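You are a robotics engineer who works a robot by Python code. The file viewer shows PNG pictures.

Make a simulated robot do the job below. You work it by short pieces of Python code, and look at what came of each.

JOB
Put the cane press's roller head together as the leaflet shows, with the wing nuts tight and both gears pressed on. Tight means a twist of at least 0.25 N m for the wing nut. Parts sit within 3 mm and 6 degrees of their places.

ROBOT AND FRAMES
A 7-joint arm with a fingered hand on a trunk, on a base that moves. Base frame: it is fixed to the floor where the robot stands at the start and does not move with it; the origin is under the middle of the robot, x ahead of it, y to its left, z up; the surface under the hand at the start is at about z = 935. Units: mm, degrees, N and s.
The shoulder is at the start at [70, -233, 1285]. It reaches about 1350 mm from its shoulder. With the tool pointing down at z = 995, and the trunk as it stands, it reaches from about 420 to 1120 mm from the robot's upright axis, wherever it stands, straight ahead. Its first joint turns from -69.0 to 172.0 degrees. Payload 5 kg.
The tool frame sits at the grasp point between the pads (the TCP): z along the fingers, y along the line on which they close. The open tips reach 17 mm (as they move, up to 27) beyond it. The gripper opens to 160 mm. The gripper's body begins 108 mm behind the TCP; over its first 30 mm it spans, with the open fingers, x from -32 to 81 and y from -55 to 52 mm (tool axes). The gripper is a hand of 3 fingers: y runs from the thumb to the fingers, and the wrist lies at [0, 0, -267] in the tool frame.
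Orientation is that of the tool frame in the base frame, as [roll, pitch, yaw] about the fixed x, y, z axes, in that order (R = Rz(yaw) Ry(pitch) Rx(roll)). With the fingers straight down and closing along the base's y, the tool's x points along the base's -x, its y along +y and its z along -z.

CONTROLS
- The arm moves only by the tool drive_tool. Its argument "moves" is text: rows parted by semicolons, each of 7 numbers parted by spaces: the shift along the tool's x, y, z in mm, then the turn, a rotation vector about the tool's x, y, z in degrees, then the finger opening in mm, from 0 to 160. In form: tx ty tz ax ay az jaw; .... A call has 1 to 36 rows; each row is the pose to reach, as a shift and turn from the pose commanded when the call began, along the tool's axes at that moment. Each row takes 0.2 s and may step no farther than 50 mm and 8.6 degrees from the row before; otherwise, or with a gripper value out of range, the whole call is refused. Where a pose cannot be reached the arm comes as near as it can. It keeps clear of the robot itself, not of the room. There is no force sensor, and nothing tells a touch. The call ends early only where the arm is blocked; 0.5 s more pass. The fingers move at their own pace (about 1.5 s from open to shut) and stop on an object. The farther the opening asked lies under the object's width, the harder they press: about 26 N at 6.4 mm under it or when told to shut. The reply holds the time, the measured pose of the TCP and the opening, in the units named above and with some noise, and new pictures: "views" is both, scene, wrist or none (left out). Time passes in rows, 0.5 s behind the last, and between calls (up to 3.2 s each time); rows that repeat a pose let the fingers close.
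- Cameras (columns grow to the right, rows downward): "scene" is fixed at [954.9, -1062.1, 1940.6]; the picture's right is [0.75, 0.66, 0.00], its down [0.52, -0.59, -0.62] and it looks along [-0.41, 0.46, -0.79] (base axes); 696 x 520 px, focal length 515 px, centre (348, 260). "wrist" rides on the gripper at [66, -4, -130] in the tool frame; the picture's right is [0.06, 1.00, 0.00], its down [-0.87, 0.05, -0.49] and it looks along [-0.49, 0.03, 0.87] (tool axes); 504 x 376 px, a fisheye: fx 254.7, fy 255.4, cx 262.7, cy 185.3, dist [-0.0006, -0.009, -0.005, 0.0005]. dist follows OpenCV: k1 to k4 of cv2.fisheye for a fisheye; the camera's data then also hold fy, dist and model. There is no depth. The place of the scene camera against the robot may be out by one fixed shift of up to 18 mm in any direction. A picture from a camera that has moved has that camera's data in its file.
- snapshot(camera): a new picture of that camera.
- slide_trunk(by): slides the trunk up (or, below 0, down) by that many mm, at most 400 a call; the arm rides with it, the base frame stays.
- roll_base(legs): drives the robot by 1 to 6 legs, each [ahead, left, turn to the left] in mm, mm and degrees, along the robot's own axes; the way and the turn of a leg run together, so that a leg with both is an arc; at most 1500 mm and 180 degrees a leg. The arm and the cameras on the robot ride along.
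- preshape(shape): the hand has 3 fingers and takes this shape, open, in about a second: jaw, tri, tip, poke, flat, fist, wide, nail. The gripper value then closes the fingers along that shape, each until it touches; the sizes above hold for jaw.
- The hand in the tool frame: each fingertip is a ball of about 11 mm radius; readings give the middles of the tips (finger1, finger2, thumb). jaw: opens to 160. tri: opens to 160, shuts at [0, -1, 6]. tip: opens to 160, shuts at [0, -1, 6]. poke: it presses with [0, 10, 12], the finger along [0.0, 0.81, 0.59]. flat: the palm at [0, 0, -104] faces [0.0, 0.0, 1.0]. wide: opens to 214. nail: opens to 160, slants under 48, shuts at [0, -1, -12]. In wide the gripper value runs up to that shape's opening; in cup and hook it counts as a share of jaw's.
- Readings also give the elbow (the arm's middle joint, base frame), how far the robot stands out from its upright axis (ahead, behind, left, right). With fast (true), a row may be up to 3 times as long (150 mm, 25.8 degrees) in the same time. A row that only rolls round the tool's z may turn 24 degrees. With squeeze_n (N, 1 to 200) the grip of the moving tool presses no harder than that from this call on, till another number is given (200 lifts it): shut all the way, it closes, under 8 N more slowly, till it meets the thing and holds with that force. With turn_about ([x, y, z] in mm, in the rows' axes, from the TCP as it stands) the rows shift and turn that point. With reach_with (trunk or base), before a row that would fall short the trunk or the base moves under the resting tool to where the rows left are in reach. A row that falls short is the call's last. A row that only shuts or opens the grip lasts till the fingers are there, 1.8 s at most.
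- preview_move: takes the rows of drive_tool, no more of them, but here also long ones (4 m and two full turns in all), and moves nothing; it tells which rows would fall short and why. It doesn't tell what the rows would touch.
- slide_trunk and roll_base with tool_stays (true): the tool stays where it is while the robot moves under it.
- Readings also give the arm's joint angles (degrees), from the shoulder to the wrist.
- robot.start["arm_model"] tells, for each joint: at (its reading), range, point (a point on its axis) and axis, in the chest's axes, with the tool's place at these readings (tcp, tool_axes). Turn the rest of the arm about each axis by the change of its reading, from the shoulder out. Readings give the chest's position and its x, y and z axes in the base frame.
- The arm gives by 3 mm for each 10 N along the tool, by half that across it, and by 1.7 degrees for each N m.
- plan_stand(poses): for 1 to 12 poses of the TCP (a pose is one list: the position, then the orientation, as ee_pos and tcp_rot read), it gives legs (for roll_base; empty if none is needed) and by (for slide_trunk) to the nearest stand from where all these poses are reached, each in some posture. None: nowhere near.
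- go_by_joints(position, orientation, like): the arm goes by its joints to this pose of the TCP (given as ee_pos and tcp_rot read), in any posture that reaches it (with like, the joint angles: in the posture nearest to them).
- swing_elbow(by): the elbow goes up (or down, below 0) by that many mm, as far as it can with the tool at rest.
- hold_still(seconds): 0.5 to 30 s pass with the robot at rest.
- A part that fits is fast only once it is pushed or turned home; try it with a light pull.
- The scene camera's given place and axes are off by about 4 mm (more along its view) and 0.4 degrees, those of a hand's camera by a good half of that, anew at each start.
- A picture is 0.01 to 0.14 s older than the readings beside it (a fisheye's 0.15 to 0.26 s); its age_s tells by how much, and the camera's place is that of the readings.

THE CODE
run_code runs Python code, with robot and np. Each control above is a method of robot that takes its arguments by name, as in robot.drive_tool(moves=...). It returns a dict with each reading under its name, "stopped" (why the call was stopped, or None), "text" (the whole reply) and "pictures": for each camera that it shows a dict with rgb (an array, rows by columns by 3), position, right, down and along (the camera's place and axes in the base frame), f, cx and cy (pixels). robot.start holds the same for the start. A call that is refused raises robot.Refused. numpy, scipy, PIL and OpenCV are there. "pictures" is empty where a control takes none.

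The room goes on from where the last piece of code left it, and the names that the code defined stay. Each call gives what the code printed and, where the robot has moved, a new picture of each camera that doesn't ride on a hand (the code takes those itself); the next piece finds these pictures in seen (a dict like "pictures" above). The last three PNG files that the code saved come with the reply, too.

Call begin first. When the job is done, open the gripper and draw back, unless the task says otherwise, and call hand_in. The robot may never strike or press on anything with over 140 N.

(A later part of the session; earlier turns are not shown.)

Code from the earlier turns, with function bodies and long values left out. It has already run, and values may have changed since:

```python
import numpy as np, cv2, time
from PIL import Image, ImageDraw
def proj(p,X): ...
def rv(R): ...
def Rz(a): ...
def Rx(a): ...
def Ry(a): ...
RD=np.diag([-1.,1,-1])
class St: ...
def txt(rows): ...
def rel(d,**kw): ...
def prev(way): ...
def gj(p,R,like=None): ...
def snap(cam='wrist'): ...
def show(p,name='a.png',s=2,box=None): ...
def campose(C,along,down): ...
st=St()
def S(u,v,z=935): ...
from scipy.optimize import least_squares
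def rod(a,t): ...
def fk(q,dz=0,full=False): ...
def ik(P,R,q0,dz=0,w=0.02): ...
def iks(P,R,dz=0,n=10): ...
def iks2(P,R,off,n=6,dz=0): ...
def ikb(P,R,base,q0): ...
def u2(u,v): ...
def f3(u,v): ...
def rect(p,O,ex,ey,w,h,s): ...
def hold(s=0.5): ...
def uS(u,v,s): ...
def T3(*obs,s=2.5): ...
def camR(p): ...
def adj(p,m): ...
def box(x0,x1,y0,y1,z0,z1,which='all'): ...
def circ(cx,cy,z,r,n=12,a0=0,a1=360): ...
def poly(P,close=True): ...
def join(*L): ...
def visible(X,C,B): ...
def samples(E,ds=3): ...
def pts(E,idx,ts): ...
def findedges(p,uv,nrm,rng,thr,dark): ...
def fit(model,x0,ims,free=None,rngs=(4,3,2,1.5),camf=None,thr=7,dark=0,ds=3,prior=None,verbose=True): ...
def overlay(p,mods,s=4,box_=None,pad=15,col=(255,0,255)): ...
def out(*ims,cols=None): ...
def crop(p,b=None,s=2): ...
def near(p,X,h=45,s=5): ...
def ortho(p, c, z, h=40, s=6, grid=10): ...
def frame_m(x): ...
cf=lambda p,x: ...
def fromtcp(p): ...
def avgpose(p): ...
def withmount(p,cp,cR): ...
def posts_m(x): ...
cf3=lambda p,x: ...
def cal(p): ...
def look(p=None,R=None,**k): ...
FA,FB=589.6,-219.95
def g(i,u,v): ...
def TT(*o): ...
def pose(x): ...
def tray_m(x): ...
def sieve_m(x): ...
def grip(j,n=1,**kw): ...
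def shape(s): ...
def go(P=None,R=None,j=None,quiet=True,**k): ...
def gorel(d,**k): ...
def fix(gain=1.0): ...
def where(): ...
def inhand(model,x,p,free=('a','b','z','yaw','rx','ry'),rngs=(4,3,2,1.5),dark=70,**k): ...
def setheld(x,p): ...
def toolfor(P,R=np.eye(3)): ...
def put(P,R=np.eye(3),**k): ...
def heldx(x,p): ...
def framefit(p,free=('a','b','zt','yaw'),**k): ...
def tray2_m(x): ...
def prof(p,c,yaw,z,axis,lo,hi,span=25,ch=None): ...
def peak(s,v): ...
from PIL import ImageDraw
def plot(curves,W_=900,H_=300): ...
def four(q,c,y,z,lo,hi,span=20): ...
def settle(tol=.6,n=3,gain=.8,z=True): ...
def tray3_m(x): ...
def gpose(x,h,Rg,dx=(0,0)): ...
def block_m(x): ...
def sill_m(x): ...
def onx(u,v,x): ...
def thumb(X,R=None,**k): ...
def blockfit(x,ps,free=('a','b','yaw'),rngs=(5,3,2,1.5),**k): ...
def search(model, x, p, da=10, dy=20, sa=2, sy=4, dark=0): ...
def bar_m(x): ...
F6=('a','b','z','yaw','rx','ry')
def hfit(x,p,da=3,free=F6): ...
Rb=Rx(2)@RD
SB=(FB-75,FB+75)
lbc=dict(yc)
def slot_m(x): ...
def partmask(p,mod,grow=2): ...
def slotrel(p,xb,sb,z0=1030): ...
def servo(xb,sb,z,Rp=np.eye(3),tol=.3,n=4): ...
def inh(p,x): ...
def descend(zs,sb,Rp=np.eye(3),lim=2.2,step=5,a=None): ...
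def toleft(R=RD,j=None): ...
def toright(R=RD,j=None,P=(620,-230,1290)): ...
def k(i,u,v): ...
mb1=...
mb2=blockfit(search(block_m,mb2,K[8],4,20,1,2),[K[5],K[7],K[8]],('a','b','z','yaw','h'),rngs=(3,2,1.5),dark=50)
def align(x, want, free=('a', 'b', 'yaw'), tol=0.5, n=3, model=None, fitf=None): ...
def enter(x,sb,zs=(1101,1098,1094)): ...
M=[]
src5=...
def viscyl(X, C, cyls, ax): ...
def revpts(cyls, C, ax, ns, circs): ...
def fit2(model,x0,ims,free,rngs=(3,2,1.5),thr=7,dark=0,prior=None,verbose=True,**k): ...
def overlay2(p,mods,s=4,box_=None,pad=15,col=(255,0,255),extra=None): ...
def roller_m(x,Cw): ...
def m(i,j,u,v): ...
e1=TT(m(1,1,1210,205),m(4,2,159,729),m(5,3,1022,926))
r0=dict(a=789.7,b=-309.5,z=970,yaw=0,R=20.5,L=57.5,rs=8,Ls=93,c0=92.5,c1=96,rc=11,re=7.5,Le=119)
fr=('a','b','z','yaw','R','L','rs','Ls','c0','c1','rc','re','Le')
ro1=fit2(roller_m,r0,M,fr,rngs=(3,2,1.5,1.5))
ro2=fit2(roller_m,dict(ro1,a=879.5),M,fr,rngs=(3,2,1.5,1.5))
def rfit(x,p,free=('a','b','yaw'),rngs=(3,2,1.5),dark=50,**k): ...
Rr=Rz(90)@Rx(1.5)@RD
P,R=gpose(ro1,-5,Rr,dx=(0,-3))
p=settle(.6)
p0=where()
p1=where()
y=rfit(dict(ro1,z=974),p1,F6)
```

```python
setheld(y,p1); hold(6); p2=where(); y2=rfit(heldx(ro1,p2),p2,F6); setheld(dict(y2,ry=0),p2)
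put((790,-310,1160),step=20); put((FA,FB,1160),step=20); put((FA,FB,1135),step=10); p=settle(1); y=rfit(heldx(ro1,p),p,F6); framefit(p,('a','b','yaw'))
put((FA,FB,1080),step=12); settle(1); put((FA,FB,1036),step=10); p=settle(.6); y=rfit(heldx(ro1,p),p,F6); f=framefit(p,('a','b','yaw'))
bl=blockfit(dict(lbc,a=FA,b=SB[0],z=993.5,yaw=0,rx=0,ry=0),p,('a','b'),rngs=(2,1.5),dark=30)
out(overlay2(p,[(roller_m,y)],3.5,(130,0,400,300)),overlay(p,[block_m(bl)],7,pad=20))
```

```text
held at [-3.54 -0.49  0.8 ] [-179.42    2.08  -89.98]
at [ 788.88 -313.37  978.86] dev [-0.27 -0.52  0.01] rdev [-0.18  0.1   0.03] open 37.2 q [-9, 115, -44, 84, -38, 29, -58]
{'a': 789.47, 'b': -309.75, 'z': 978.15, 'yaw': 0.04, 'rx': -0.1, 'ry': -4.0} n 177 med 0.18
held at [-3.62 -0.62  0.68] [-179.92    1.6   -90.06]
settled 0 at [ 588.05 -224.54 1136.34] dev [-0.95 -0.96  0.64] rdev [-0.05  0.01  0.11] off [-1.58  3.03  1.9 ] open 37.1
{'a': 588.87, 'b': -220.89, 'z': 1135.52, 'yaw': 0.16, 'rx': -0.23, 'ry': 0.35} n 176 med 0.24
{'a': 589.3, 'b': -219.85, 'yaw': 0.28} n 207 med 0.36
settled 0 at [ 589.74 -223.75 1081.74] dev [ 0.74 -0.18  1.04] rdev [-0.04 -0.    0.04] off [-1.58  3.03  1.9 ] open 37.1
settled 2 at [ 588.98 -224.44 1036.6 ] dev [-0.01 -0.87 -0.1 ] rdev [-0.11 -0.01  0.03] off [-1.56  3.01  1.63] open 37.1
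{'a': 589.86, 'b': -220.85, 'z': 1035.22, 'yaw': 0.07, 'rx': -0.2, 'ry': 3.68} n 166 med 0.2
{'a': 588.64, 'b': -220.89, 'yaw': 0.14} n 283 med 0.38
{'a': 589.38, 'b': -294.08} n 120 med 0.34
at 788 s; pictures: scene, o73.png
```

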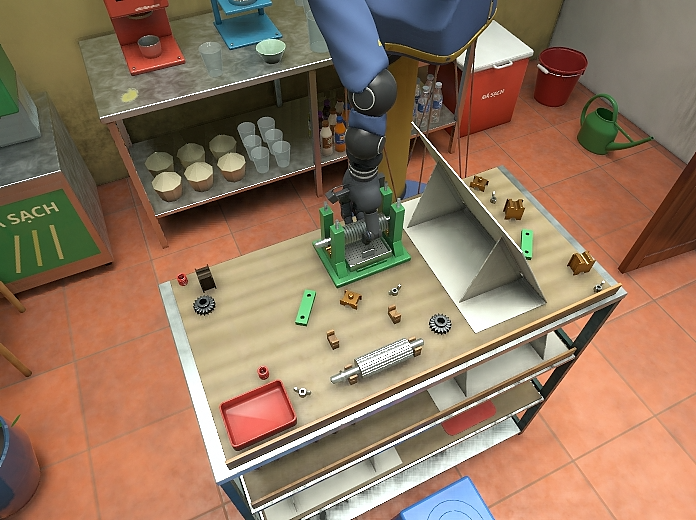

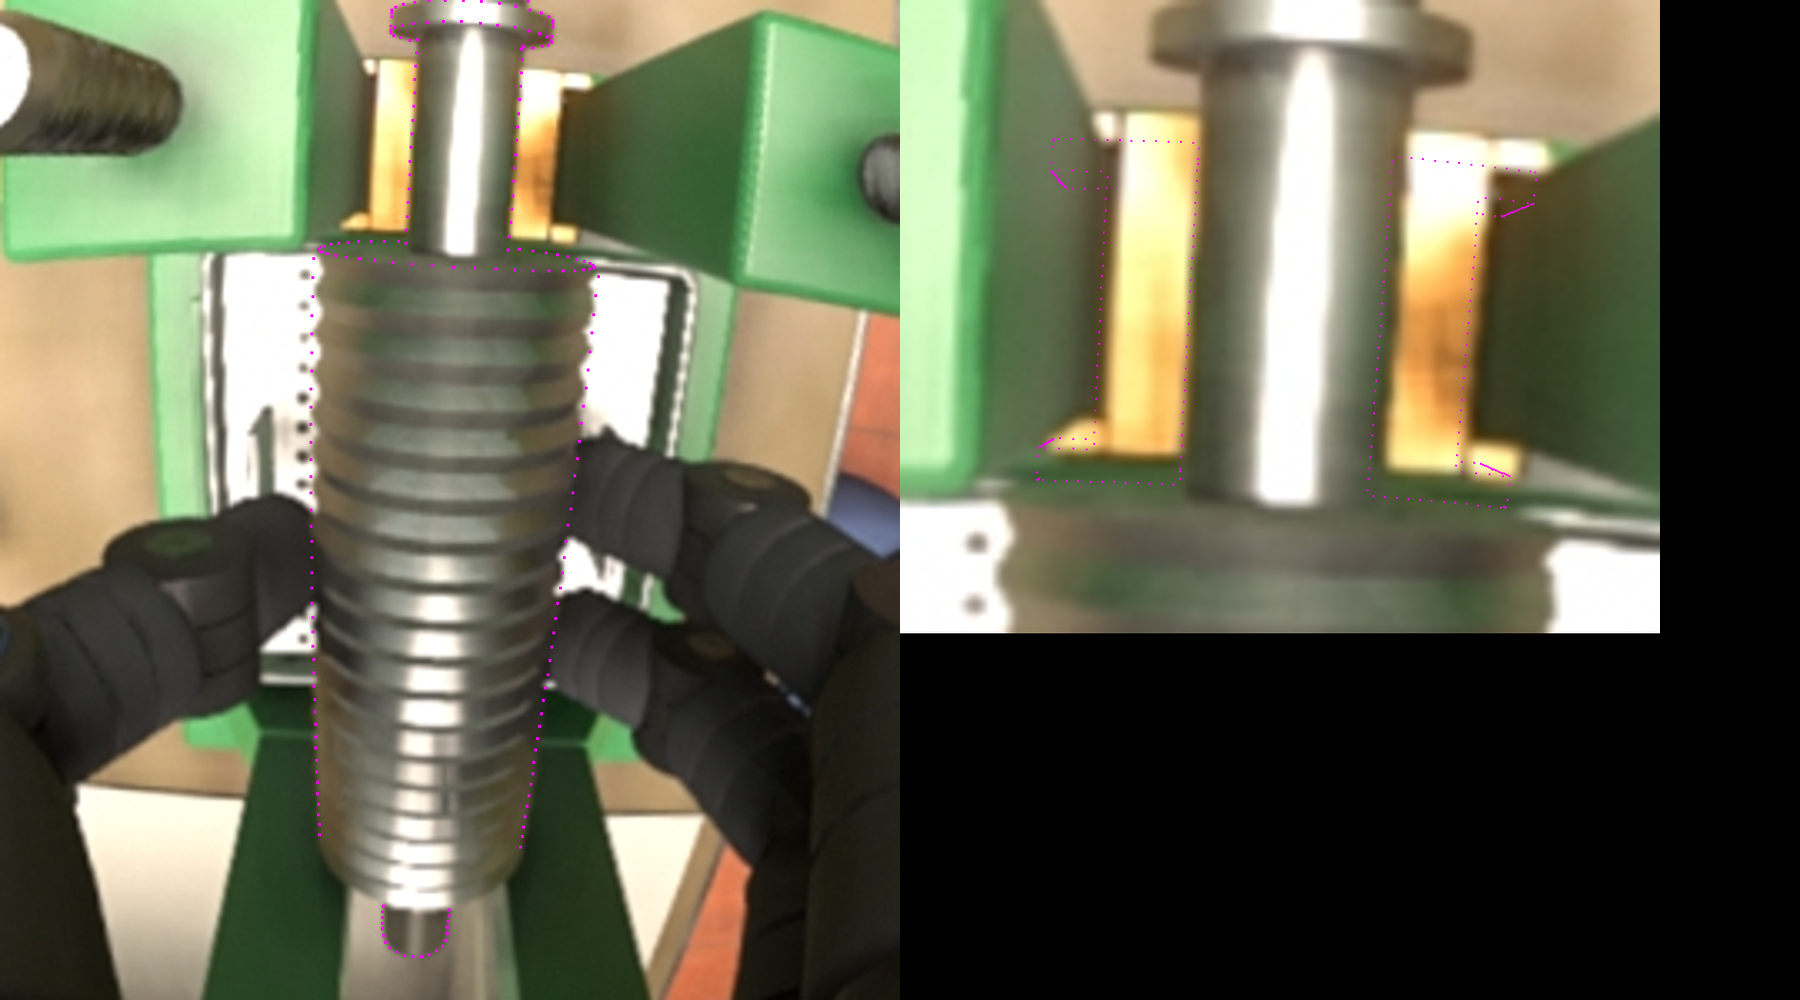

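```python
def rollrel(p,x,xb,sb=SB[0]):
    y=rfit(heldx(x,p),p,('a','b','yaw'),verbose=False); b=blockfit(search(block_m,xb,p,2.5,0,.5,1),p,('a','b'),rngs=(1.5,1.2),dark=30,verbose=False)
    d=np.array([y['a']-b['a'],y['b']-75-b['b'],y['z']]); print('roller vs block',d,'block',round(b['a'],2),round(b['b'],2),'yaw',round(y['yaw'],2),'dev',p['T'][0]-st.gp,rv(p['T'][1]@st.gR.T)); return d,y,b
xb=dict(lbc,a=FA,b=SB[0]-.5,z=993.5,yaw=0,rx=0,ry=0)
d,y,b=rollrel(p,ro1,xb)
for i in range(3):
    st.off[:2]+=.9*(d[:2]-[0,.2]); put((FA,FB,1034),step=3); p=look(); d,y,b=rollrel(p,ro1,xb)
    if np.abs(d[:2]-[0,.2]).max()<.35: break
for z in (1031,1028,1024):
    put((FA,FB,z),step=3); p=look(); d,y,b=rollrel(p,ro1,xb)
    if p['T'][0][2]-st.gp[2]>2: break
    st.off[:2]+=.4*(d[:2]-[0,.2])
out(overlay(p,[block_m(b)],7,pad=25))
```

```text
roller vs block [   1.64    0.95 1035.89] block 588.26 -296.77 yaw 0.07 dev [-0.01 -0.87 -0.1 ] [-0.11 -0.01  0.03]
roller vs block [  -0.72    0.33 1034.13] block 589.4 -296.33 yaw 0.13 dev [-1.22 -1.01  0.13] [-0.06 -0.04  0.05]
roller vs block [   0.25    0.1  1034.43] block 588.79 -295.73 yaw 0.12 dev [-0.89 -0.67  0.43] [-0.05  0.01  0.07]
roller vs block [  -0.08   -0.65 1031.74] block 588.41 -294.85 yaw 0.17 dev [-1.57 -0.51  0.75] [-0.12 -0.    0.06]
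roller vs block [   0.6    -0.55 1028.34] block 589.97 -295.7 yaw 0.09 dev [ 0.68 -1.28  0.35] [-0.11 -0.03  0.03]
roller vs block [  -0.21    0.25 1024.28] block 589.43 -295.4 yaw 0.14 dev [-0.66 -0.19  0.29] [-0.13 -0.01  0.03]
at 794 s; pictures: scene, o74.png
```

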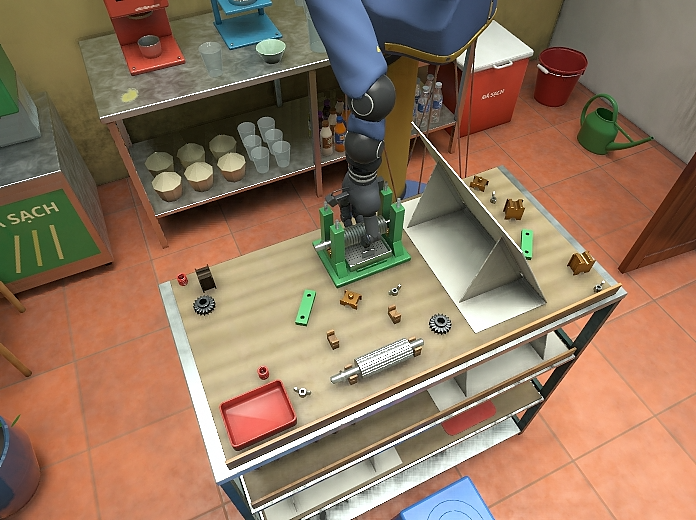

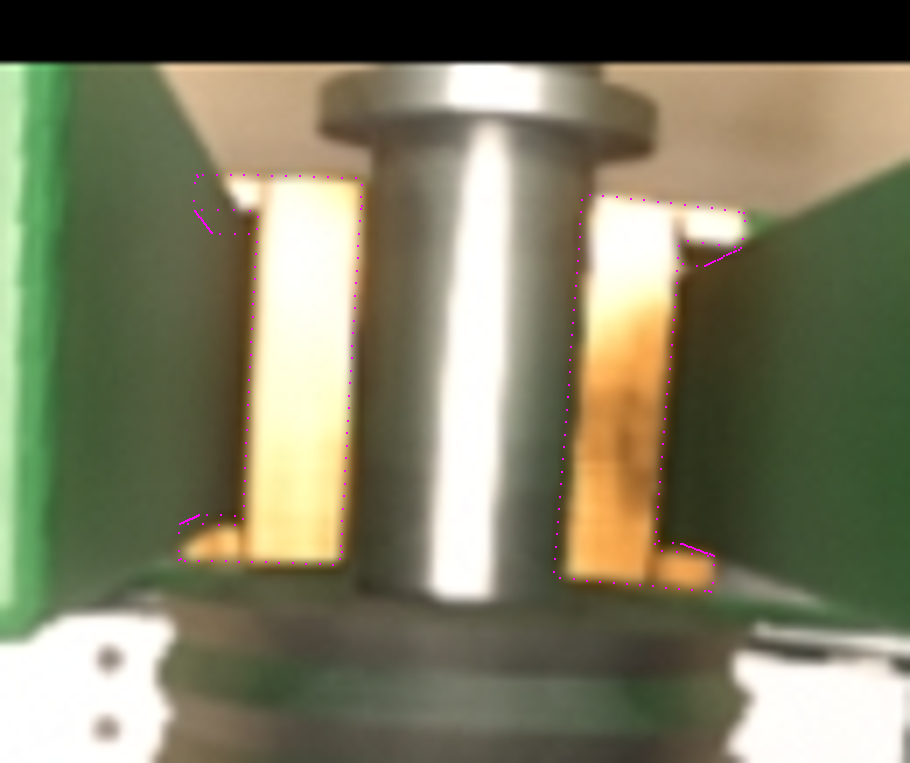

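```python
for z in (1021,1018,1015,1012,1009.5):
    put((FA,FB,z),step=3); p=look(); d,y,b=rollrel(p,ro1,xb); y=rfit(heldx(ro1,p),p,('a','b','z','yaw','rx'))
    if p['T'][0][2]-st.gp[2]>2.2: break
    st.off[:2]+=.3*(d[:2]-[0,.2])
out(overlay2(p,[(roller_m,y)],3.5,(130,0,400,300)))
```

```text
roller vs block [   0.01    0.58 1021.52] block 588.93 -294.93 yaw 0.17 dev [-0.97  0.62  0.53] [-0.06 -0.03  0.06]
{'a': 588.9, 'b': -219.36, 'z': 1020.9, 'yaw': 0.18, 'rx': -0.26} n 161 med 0.27
roller vs block [   0.02   -0.04 1018.97] block 589.36 -295.53 yaw 0.15 dev [-0.44 -0.62  0.98] [-0.07 -0.01  0.04]
{'a': 589.37, 'b': -220.6, 'z': 1018.3, 'yaw': 0.13, 'rx': -0.26} n 159 med 0.21
roller vs block [  -0.33    0.33 1015.98] block 589.32 -295.93 yaw 0.14 dev [-0.89 -0.64  0.99] [-0.05 -0.04  0.07]
{'a': 588.91, 'b': -220.64, 'z': 1015.28, 'yaw': 0.14, 'rx': -0.21} n 155 med 0.21
roller vs block [  -0.33    0.65 1013.41] block 589.48 -295.45 yaw 0.08 dev [-0.57  0.12  1.41] [-0.09 -0.01  0.05]
{'a': 589.1, 'b': -219.81, 'z': 1012.93, 'yaw': 0.09, 'rx': -0.3} n 154 med 0.33
roller vs block [  -0.09    0.57 1013.11] block 589.51 -295.45 yaw 0.12 dev [-0.26  0.08  3.61] [-0.09 -0.02  0.05]
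{'a': 589.41, 'b': -219.88, 'z': 1012.83, 'yaw': 0.13, 'rx': -0.29} n 160 med 0.49
at 800 s; pictures: scene, o75.png
```

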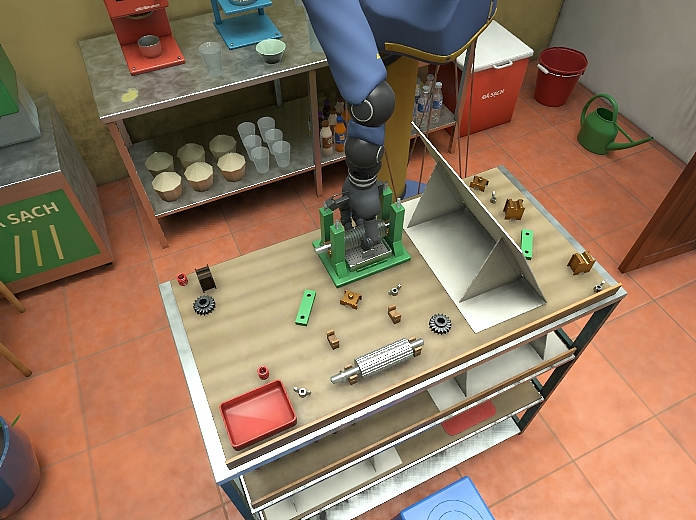

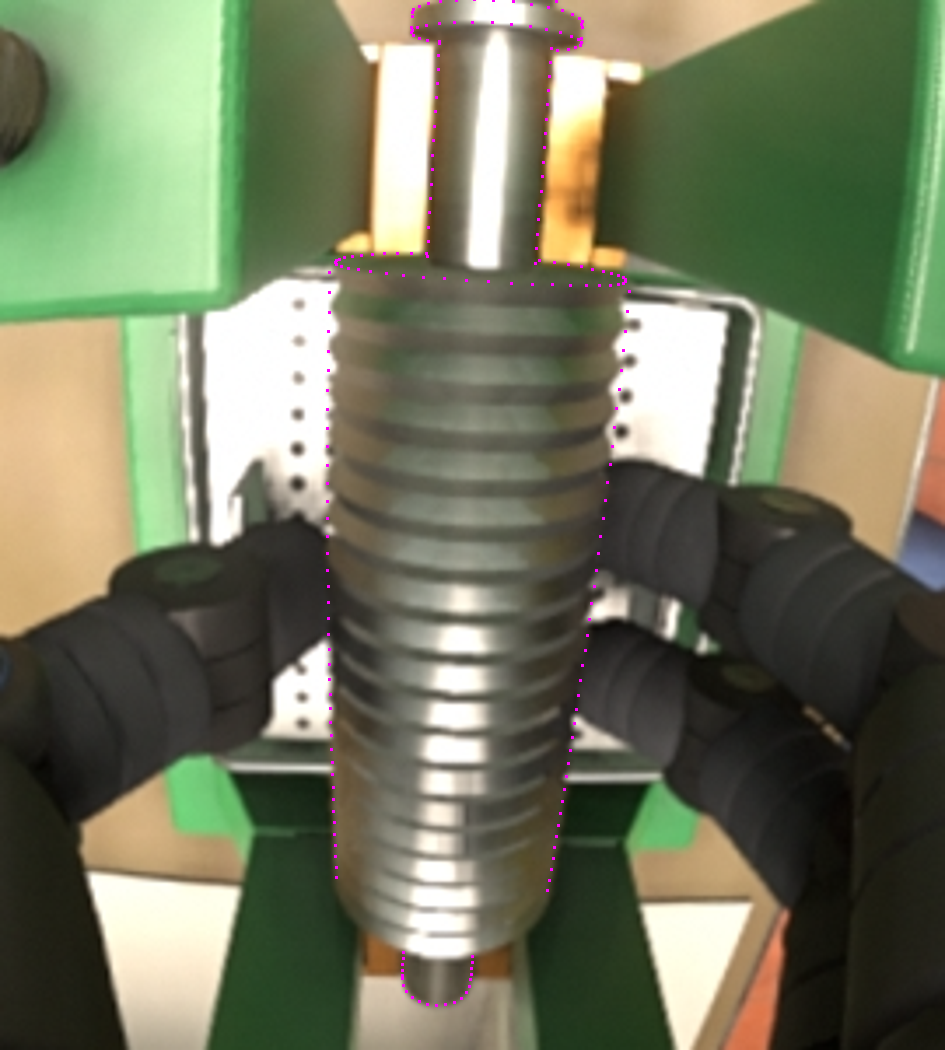

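```python
put((FA,FB,1011.5),step=3); grip(47); gorel([0,0,8],step=4); grip(58); gorel([0,0,40],step=10); pa=look(); gorel([0,0,110],step=25,j=140); pb=look()
go((590,-380,1180),Rz(90)@RD,160); go((590,-420,1080),Rx(35)@Rz(90)@RD); pc=look(); go((590,-390,1180)); go((500,-240,1180),Ry(-20)@RD); go((490,-240,1110)); pd=look()
y=rfit(dict(ro1,a=FA,b=FB,z=1011),[pa,pb,pc,pd],('a','b','z','yaw','rx'))
out(overlay2(pd,[(roller_m,y)],5,pad=25),near(pc,(FA,SB[0]-16,1010),50,8))
```

```text
open 46.7 tips [[14.5, 32.3, 5.9], [-15.2, 31.8, 6.2], [0.0, -33.8, 4.9]]
open 56.9 tips [[14.5, 38.9, 7.1], [-14.9, 39.3, 6.1], [-0.1, -40.9, 4.4]]
{'a': 589.04, 'b': -220.5, 'z': 1012.81, 'yaw': 0.13, 'rx': -0.08} n 786 med 0.52
at 819 s; pictures: scene, o76.png
```

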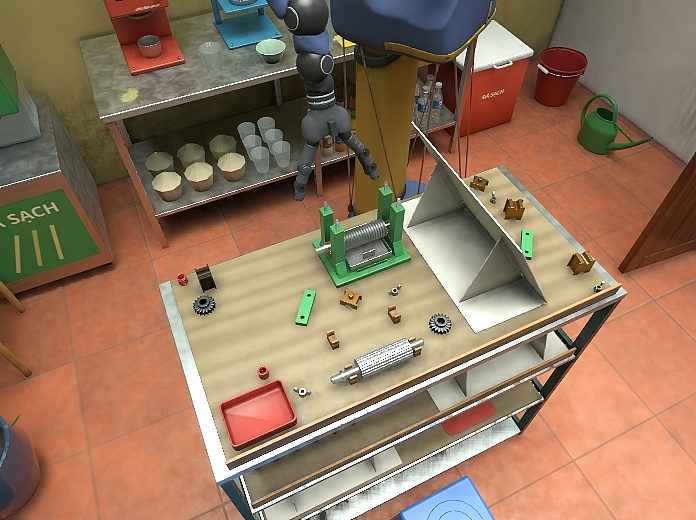

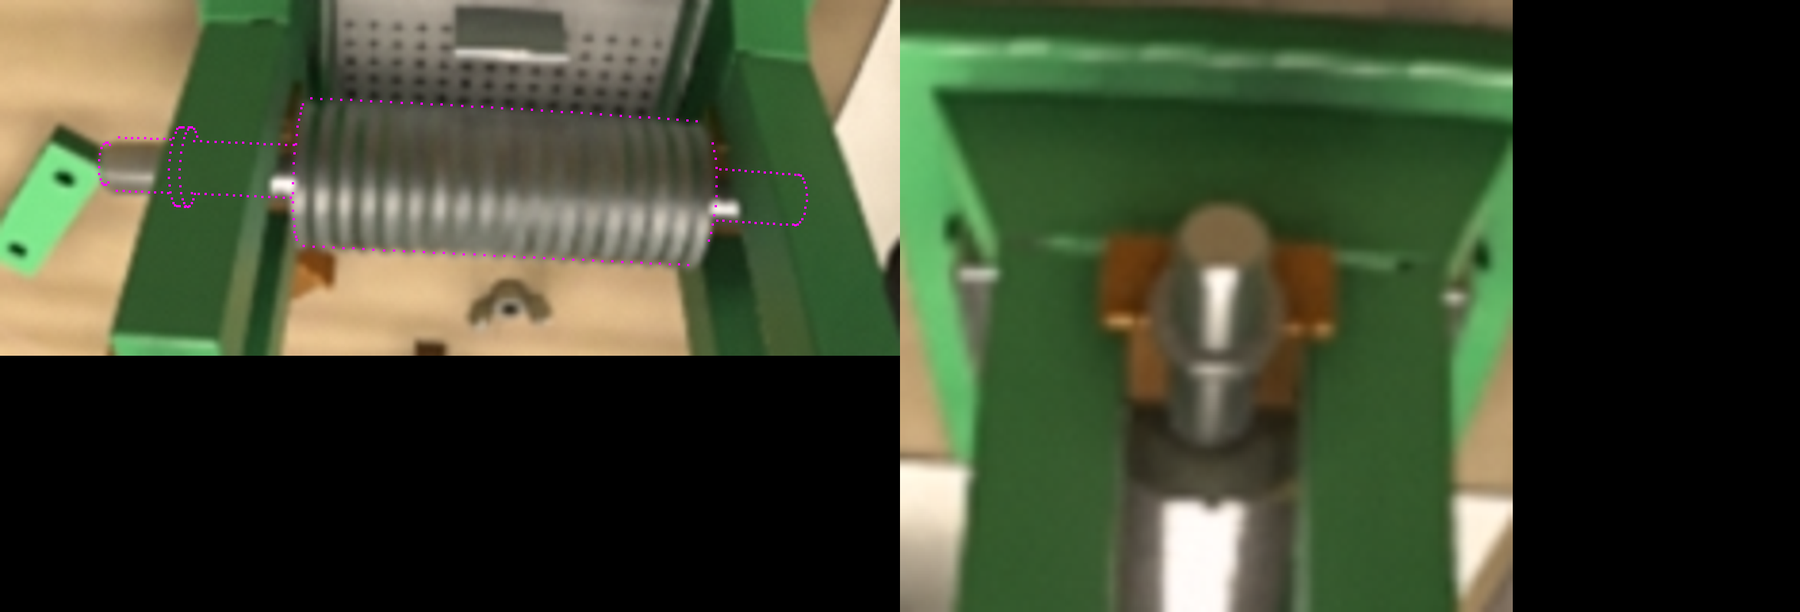

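```python
go((520,-240,1200),RD,60); toleft(j=50)
def pickblock(x,h,op=46,sq=14,hover=32):
    P,R=gpose(x,h,Rb); go((P[0],P[1],max(st.gp[2],1080)),R,op); go(P+[0,0,hover],step=25); p=settle(1)
    y=blockfit(search(block_m,x,p,3,4,1,2),p,rngs=(2,1.5),dark=50)
    P,R=gpose(y,h,Rb); go(P,R,step=8); settle(.8,2); p,y=align(y,(0,-1.2)); return p,y
mb1['z']=943.3
p,mb1=pickblock(mb1,31.5)
yc=blockfit(mb1,p,('a','b','yaw','w','l','f','g','r'),rngs=(2,1.5,1.5),dark=50)
grip(0,squeeze_n=16); hold(1.0); p0=where()
gorel([0,0,8],step=3); p1=where(); y=hfit(dict(yc,z=951.3),p1); setheld(y,p1)
hold(6); p2=where(); y2=hfit(heldx(yc,p2),p2); setheld(y2,p2)
out(overlay(p,[block_m(yc)],6,pad=30),overlay(p2,[block_m(y2)],6,pad=30))
```

```text
settled 2 at [ 858.06  232.98 1013.07] dev [0.85 0.   0.45] rdev [-0.13 -0.1   0.21] off [-0.88  2.7   0.35] open 44.9
{'a': 856.96, 'b': 233.04, 'yaw': 79.61} n 282 med 0.31
settled 0 at [856.31 232.37 980.42] dev [-0.07 -0.77 -0.21] rdev [-0.23 -0.08  0.17] off [-0.88  2.7   0.35] open 44.9
part in tool [-0.36 -1.32 37.12] dz -0.18
{'a': 856.43, 'b': 232.47, 'yaw': 79.57, 'w': 15.87, 'l': 15.62, 'f': 20.66, 'g': 12.81, 'r': 8.3} n 275 med 0.16
open 27.5 tips [[15.3, 23.7, 6.3], [-15.1, 22.7, 5.3], [-0.3, -24.8, 4.2]]
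at [856.2  232.3  979.96] dev [-0.18 -0.84 -0.66] rdev [-0.23 -0.01  0.16] open 27.5 q [-53, 131, 19, 97, -47, 19, -8]
at [856.22 233.32 988.36] dev [-0.16  0.18 -0.27] rdev [-0.24 -0.15  0.19] open 27.5 q [-53, 131, 19, 98, -47, 20, -8]
{'a': 856.93, 'b': 233.56, 'z': 951.46, 'yaw': 79.61, 'rx': -0.56, 'ry': -0.36} n 265 med 0.15
held at [-0.5  -1.83 36.86] [ 177.64    0.58 -179.83]
at [856.19 233.25 988.26] dev [-0.18  0.11 -0.37] rdev [-0.25 -0.15  0.19] open 27.5 q [-53, 131, 19, 98, -47, 20, -8]
{'a': 856.91, 'b': 233.5, 'z': 951.36, 'yaw': 79.59, 'rx': -0.54, 'ry': -0.36} n 259 med 0.15
held at [-0.51 -1.82 36.86] [ 177.65    0.58 -179.81]
at 850 s; pictures: scene, o77.png
```

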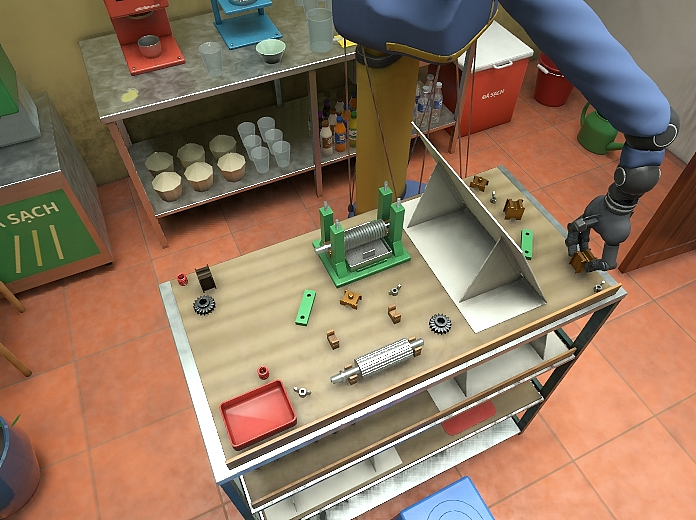

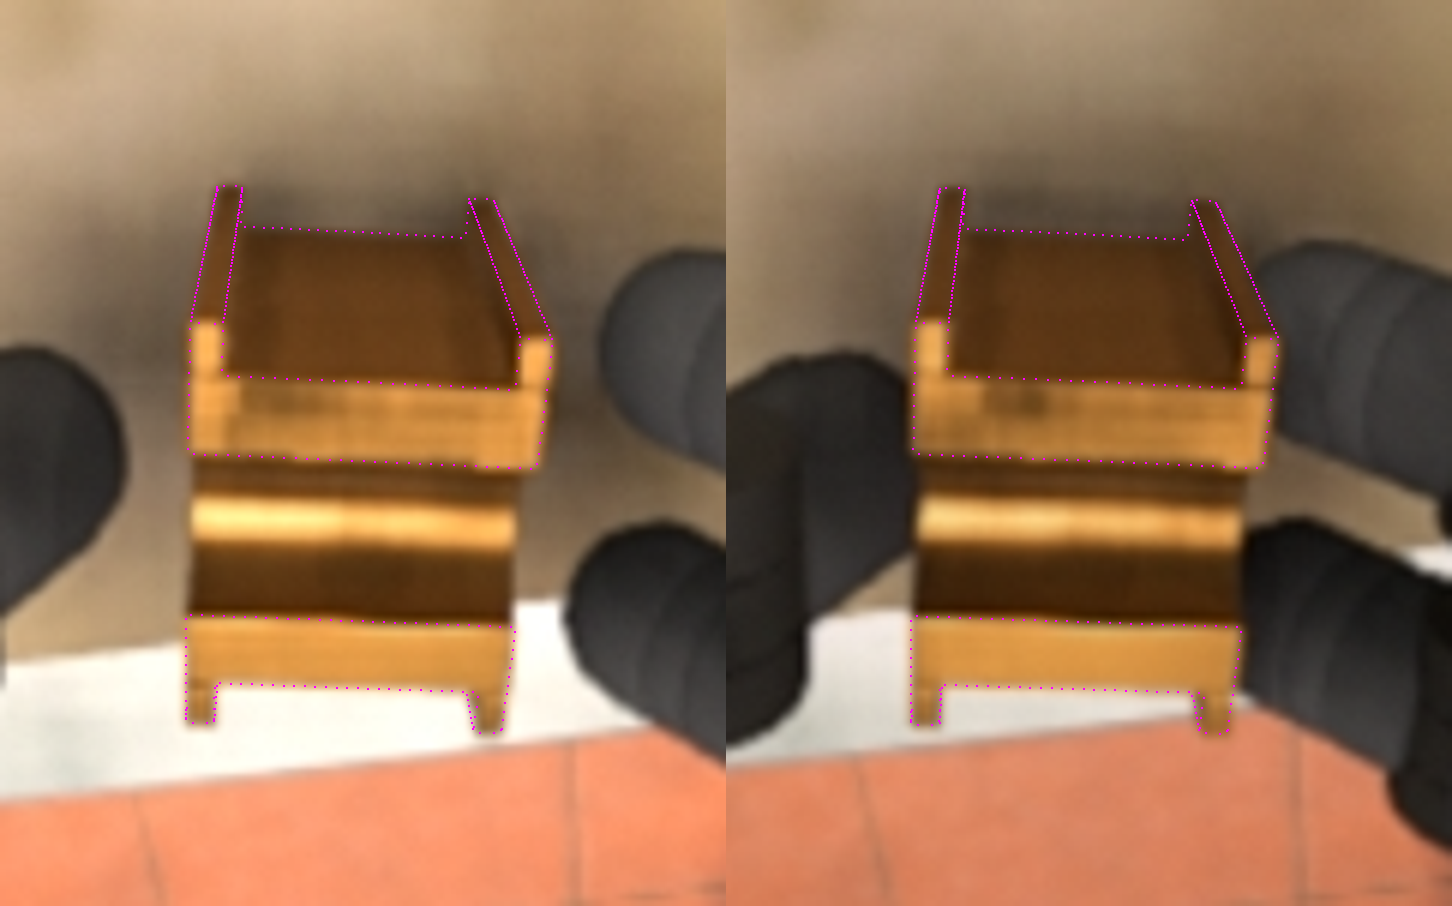

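```python
mbc=dict(yc)
put((850,233,1100),Rz(79),step=25); put((720,170,1250),Rz(0),step=25); put((FA,-190,1250),step=25); put((FA,SB[0],1150),step=25); put((FA,SB[0],1112),step=10); p=settle(.8)
y=hfit(heldx(mbc,p),p); setheld(y,p)
p,y,f=servo(mbc,SB[0],1104)
out(overlay(p,[block_m(y),slot_m(f)],7,(200,70,340,240)))
```

```text
settled 1 at [ 589.65 -294.18 1148.09] dev [ 0.19  0.46 -0.82] rdev [ 0.03 -0.24  0.17] off [-2.06  3.27  1.49] open 27.2
{'a': 590.29, 'b': -294.62, 'z': 1111.39, 'yaw': 0.56, 'rx': 0.04, 'ry': -1.05} n 273 med 0.21
held at [-0.85 -1.97 36.64] [177.65   1.37 179.76]
rel [   0.86    0.42 1103.9 ] yaw 0.07 slot 589.7 -295.92 dev [ 0.82 -0.48 -0.1 ] [-0.15 -0.21  0.08]
rel [   0.17    0.39 1103.28] yaw 0.07 slot 589.79 -294.73 dev [ 0.24  0.72 -0.72] [-0.19 -0.18  0.09]
rel [   0.24   -0.17 1103.64] yaw 0.01 slot 589.42 -295.6 dev [-0.08 -0.76 -0.36] [-0.16 -0.18  0.07]
at 866 s; pictures: scene, o78.png
```

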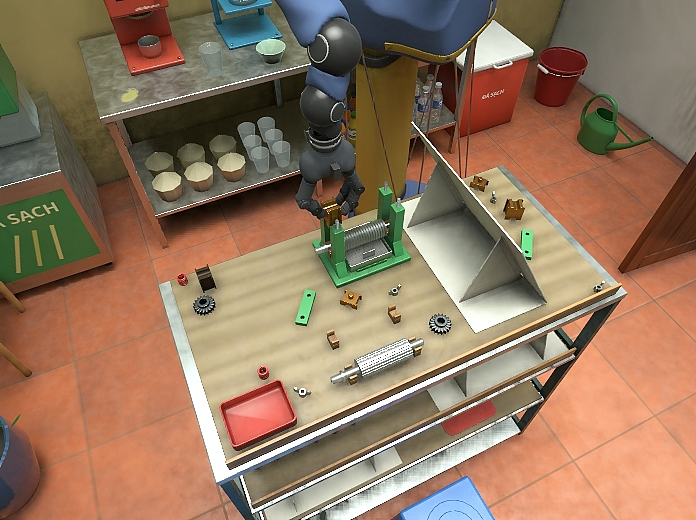

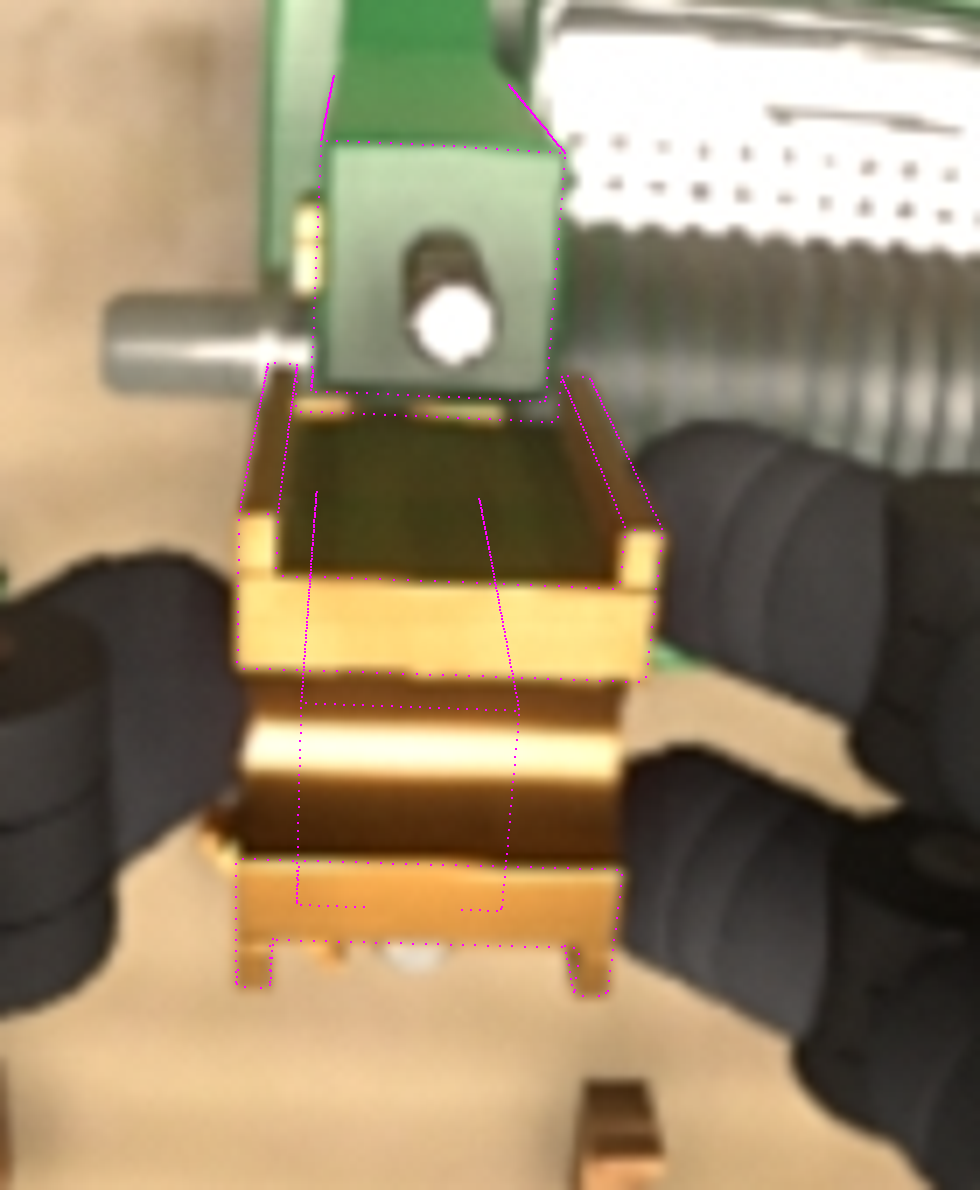

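```python
enter(mbc,SB[0])
p=descend((1085,1070,1055,1040,1030,1026,1022,1018,1015,1012.5,1010.5),SB[0]-.5)
y=inh(p,mbc); print(y['z'])
out(crop(p,(150,40,400,290),4),crop(snap('scene'),(290,170,390,290),8))
```

```text
rel [   0.15   -0.22 1101.59] yaw 0.06 slot 589.75 -295.73 dev [ 0.16 -0.92  0.59] [-0.19 -0.2   0.08]
   slip [-0.34  0.24  0.24] [ 0.3  -0.28  0.09]
rel [  -0.2     0.69 1098.63] yaw 0.08 slot 590.6 -294.32 dev [0.7  1.41 0.63] [-0.16 -0.17  0.1 ]
   slip [0.17 0.09 0.23] [0.13 0.36 0.02]
rel [   0.05    0.46 1092.99] yaw 0.02 slot 590.23 -294.84 dev [ 0.53  0.61 -1.01] [-0.16 -0.19  0.1 ]
   slip [-0.18  0.38  0.35] [0.49 0.02 0.03]
at [ 590.09 -294.69 1121.22] dev [ 0.46  0.29 -0.48] rdev [-0.19 -0.25  0.08] open 27.3 q [38, 129, -68, 110, -58, 23, 24]
at [ 588.94 -295.83 1105.51] dev [-0.7  -0.84 -1.19] rdev [-0.11 -0.21  0.03] open 27.3 q [38, 128, -70, 110, -57, 22, 24]
at [ 590.17 -295.95 1092.09] dev [ 0.54 -0.97  0.39] rdev [-0.11 -0.19  0.09] open 27.3 q [38, 127, -71, 109, -56, 21, 25]
at [ 589.49 -294.78 1077.26] dev [-0.14  0.21  0.55] rdev [-0.19 -0.22  0.08] open 27.3 q [39, 126, -72, 109, -56, 20, 25]
at [ 589.72 -294.54 1066.61] dev [ 0.08  0.45 -0.1 ] rdev [-0.18 -0.22  0.1 ] open 27.3 q [39, 126, -73, 109, -55, 19, 25]
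at [ 589.61 -294.43 1062.68] dev [-0.02  0.55 -0.03] rdev [-0.16 -0.16  0.1 ] open 27.3 q [39, 125, -74, 109, -55, 19, 25]
at [ 589.83 -294.41 1059.03] dev [0.2  0.57 0.33] rdev [-0.16 -0.17  0.07] open 27.3 q [39, 125, -74, 109, -54, 18, 25]
at [ 589.4  -295.3  1053.69] dev [-0.24 -0.32 -1.01] rdev [-0.22 -0.2   0.03] open 27.3 q [39, 125, -74, 109, -54, 18, 25]
at [ 589.41 -294.84 1051.68] dev [-0.23  0.14 -0.02] rdev [-0.17 -0.17  0.04] open 27.8 q [39, 125, -75, 109, -54, 18, 25]
at [ 589.61 -294.67 1050.55] dev [-0.02  0.31  1.35] rdev [ 0.06 -0.36  0.07] open 27.5 q [39, 125, -75, 109, -54, 18, 25]
at [ 589.65 -295.45 1050.89] dev [ 0.02 -0.47  3.68] rdev [ 0.07 -0.32  0.06] open 27.8 q [39, 125, -75, 109, -54, 18, 25]
BLOCKED
   slip [ 1.6   0.18 -0.37] [ 0.15  1.72 -0.08]
1014.5840929809596
at 884 s; pictures: scene, o79.png
```

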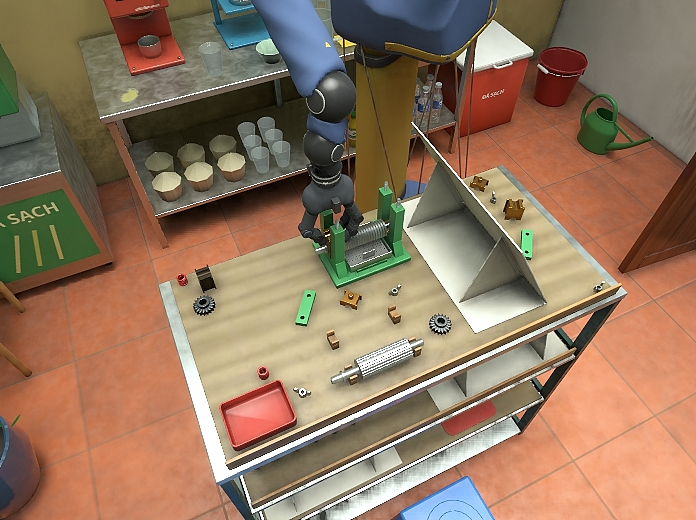

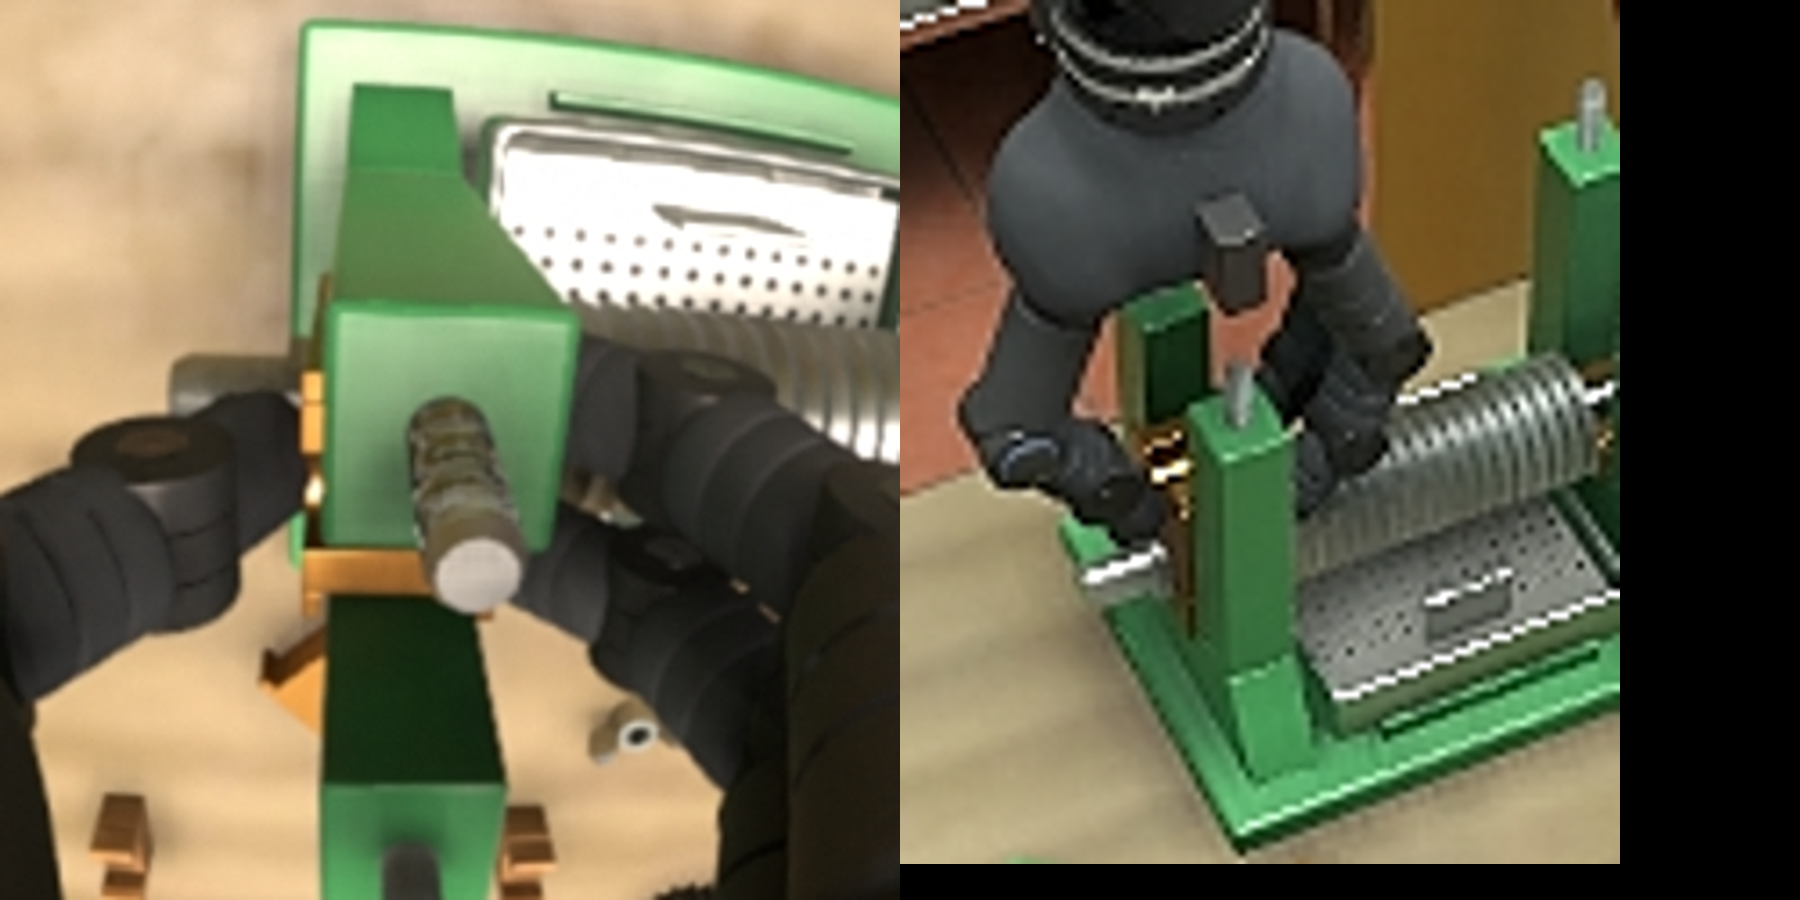

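```python
put((FA,SB[0]-.5,1014.5),step=3); grip(40); gorel([0,0,6],step=3); grip(50); gorel([0,0,100],step=20)
go((590,-380,1180),Rz(90)@RD,140); go((590,-410,1110),Rx(35)@Rz(90)@RD); pc=look(); go((590,-390,1200))
y=blockfit(dict(mbc,a=FA,b=SB[0]-.3,z=1012.5,yaw=0,rx=0,ry=0),pc,('a','z'),rngs=(3,2,1.5),dark=30)
i1=overlay(pc,[block_m(y)],8,pad=25); i2=near(pc,(FA,SB[0]-16,1025),50,8)
toleft(j=50)
mb2=dict(mbc,a=mb2['a'],b=mb2['b'],yaw=mb2['yaw'],z=943.3,rx=0,ry=0)
p,mb2=pickblock(mb2,33)
grip(0,squeeze_n=16); hold(1.0); p0=where()
gorel([0,0,8],step=3); p1=where(); y=hfit(dict(mb2,z=951.3),p1); setheld(y,p1)
hold(5); p2=where(); y2=hfit(heldx(mb2,p2),p2); setheld(y2,p2)
out(i1,i2,overlay(p2,[block_m(y2)],6,pad=30))
```

```text
open 40.1 tips [[14.6, 29.8, 6.7], [-15.0, 30.9, 5.9], [-0.1, -32.2, 4.5]]
open 48.4 tips [[14.4, 34.7, 7.3], [-14.7, 34.9, 7.0], [-0.9, -36.3, 5.0]]
{'a': 589.85, 'z': 1011.42} n 176 med 0.38
settled 2 at [ 645.02  194.43 1014.58] dev [ 0.76 -0.07  0.45] rdev [-0.04 -0.03  0.3 ] off [-2.64  2.54  0.04] open 44.3
{'a': 644.06, 'b': 193.48, 'yaw': 61.48} n 282 med 0.18
settled 1 at [643.24 194.19 981.74] dev [-0.3   0.42 -0.38] rdev [-0.03  0.16  0.21] off [-1.35  2.9  -0.  ] open 44.3
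part in tool [-0.1  -2.16 38.44] dz -0.33
part in tool [ 0.42 -0.56 38.43] dz -0.4
part in tool [-0.42 -1.04 38.18] dz -0.63
open 27.6 tips [[15.5, 24.5, 6.1], [-15.1, 22.9, 5.9], [0.0, -24.9, 4.4]]
at [643.73 193.23 980.54] dev [ 0.19 -0.53 -1.58] rdev [-0.04  0.16  0.19] open 27.6 q [-38, 124, 5, 126, -44, 4, 20]
at [643.55 193.64 989.94] dev [ 0.01 -0.13 -0.18] rdev [-0.04  0.15  0.2 ] open 27.5 q [-36, 124, 5, 127, -45, 4, 21]
{'a': 643.88, 'b': 193.34, 'z': 952.83, 'yaw': 61.23, 'rx': -0.24, 'ry': 0.28} n 271 med 0.19
held at [ 0.04 -1.79 37.07] [ 177.65   -0.15 -179.55]
at [643.56 193.64 989.94] dev [ 0.02 -0.12 -0.18] rdev [-0.04  0.15  0.2 ] open 27.5 q [-36, 124, 5, 127, -45, 4, 21]
{'a': 643.81, 'b': 193.36, 'z': 952.79, 'yaw': 61.26, 'rx': -0.15, 'ry': 0.32} n 268 med 0.18
held at [ 0.06 -1.72 37.11] [ 177.75   -0.2  -179.57]
at 925 s; pictures: scene, o80.png
```

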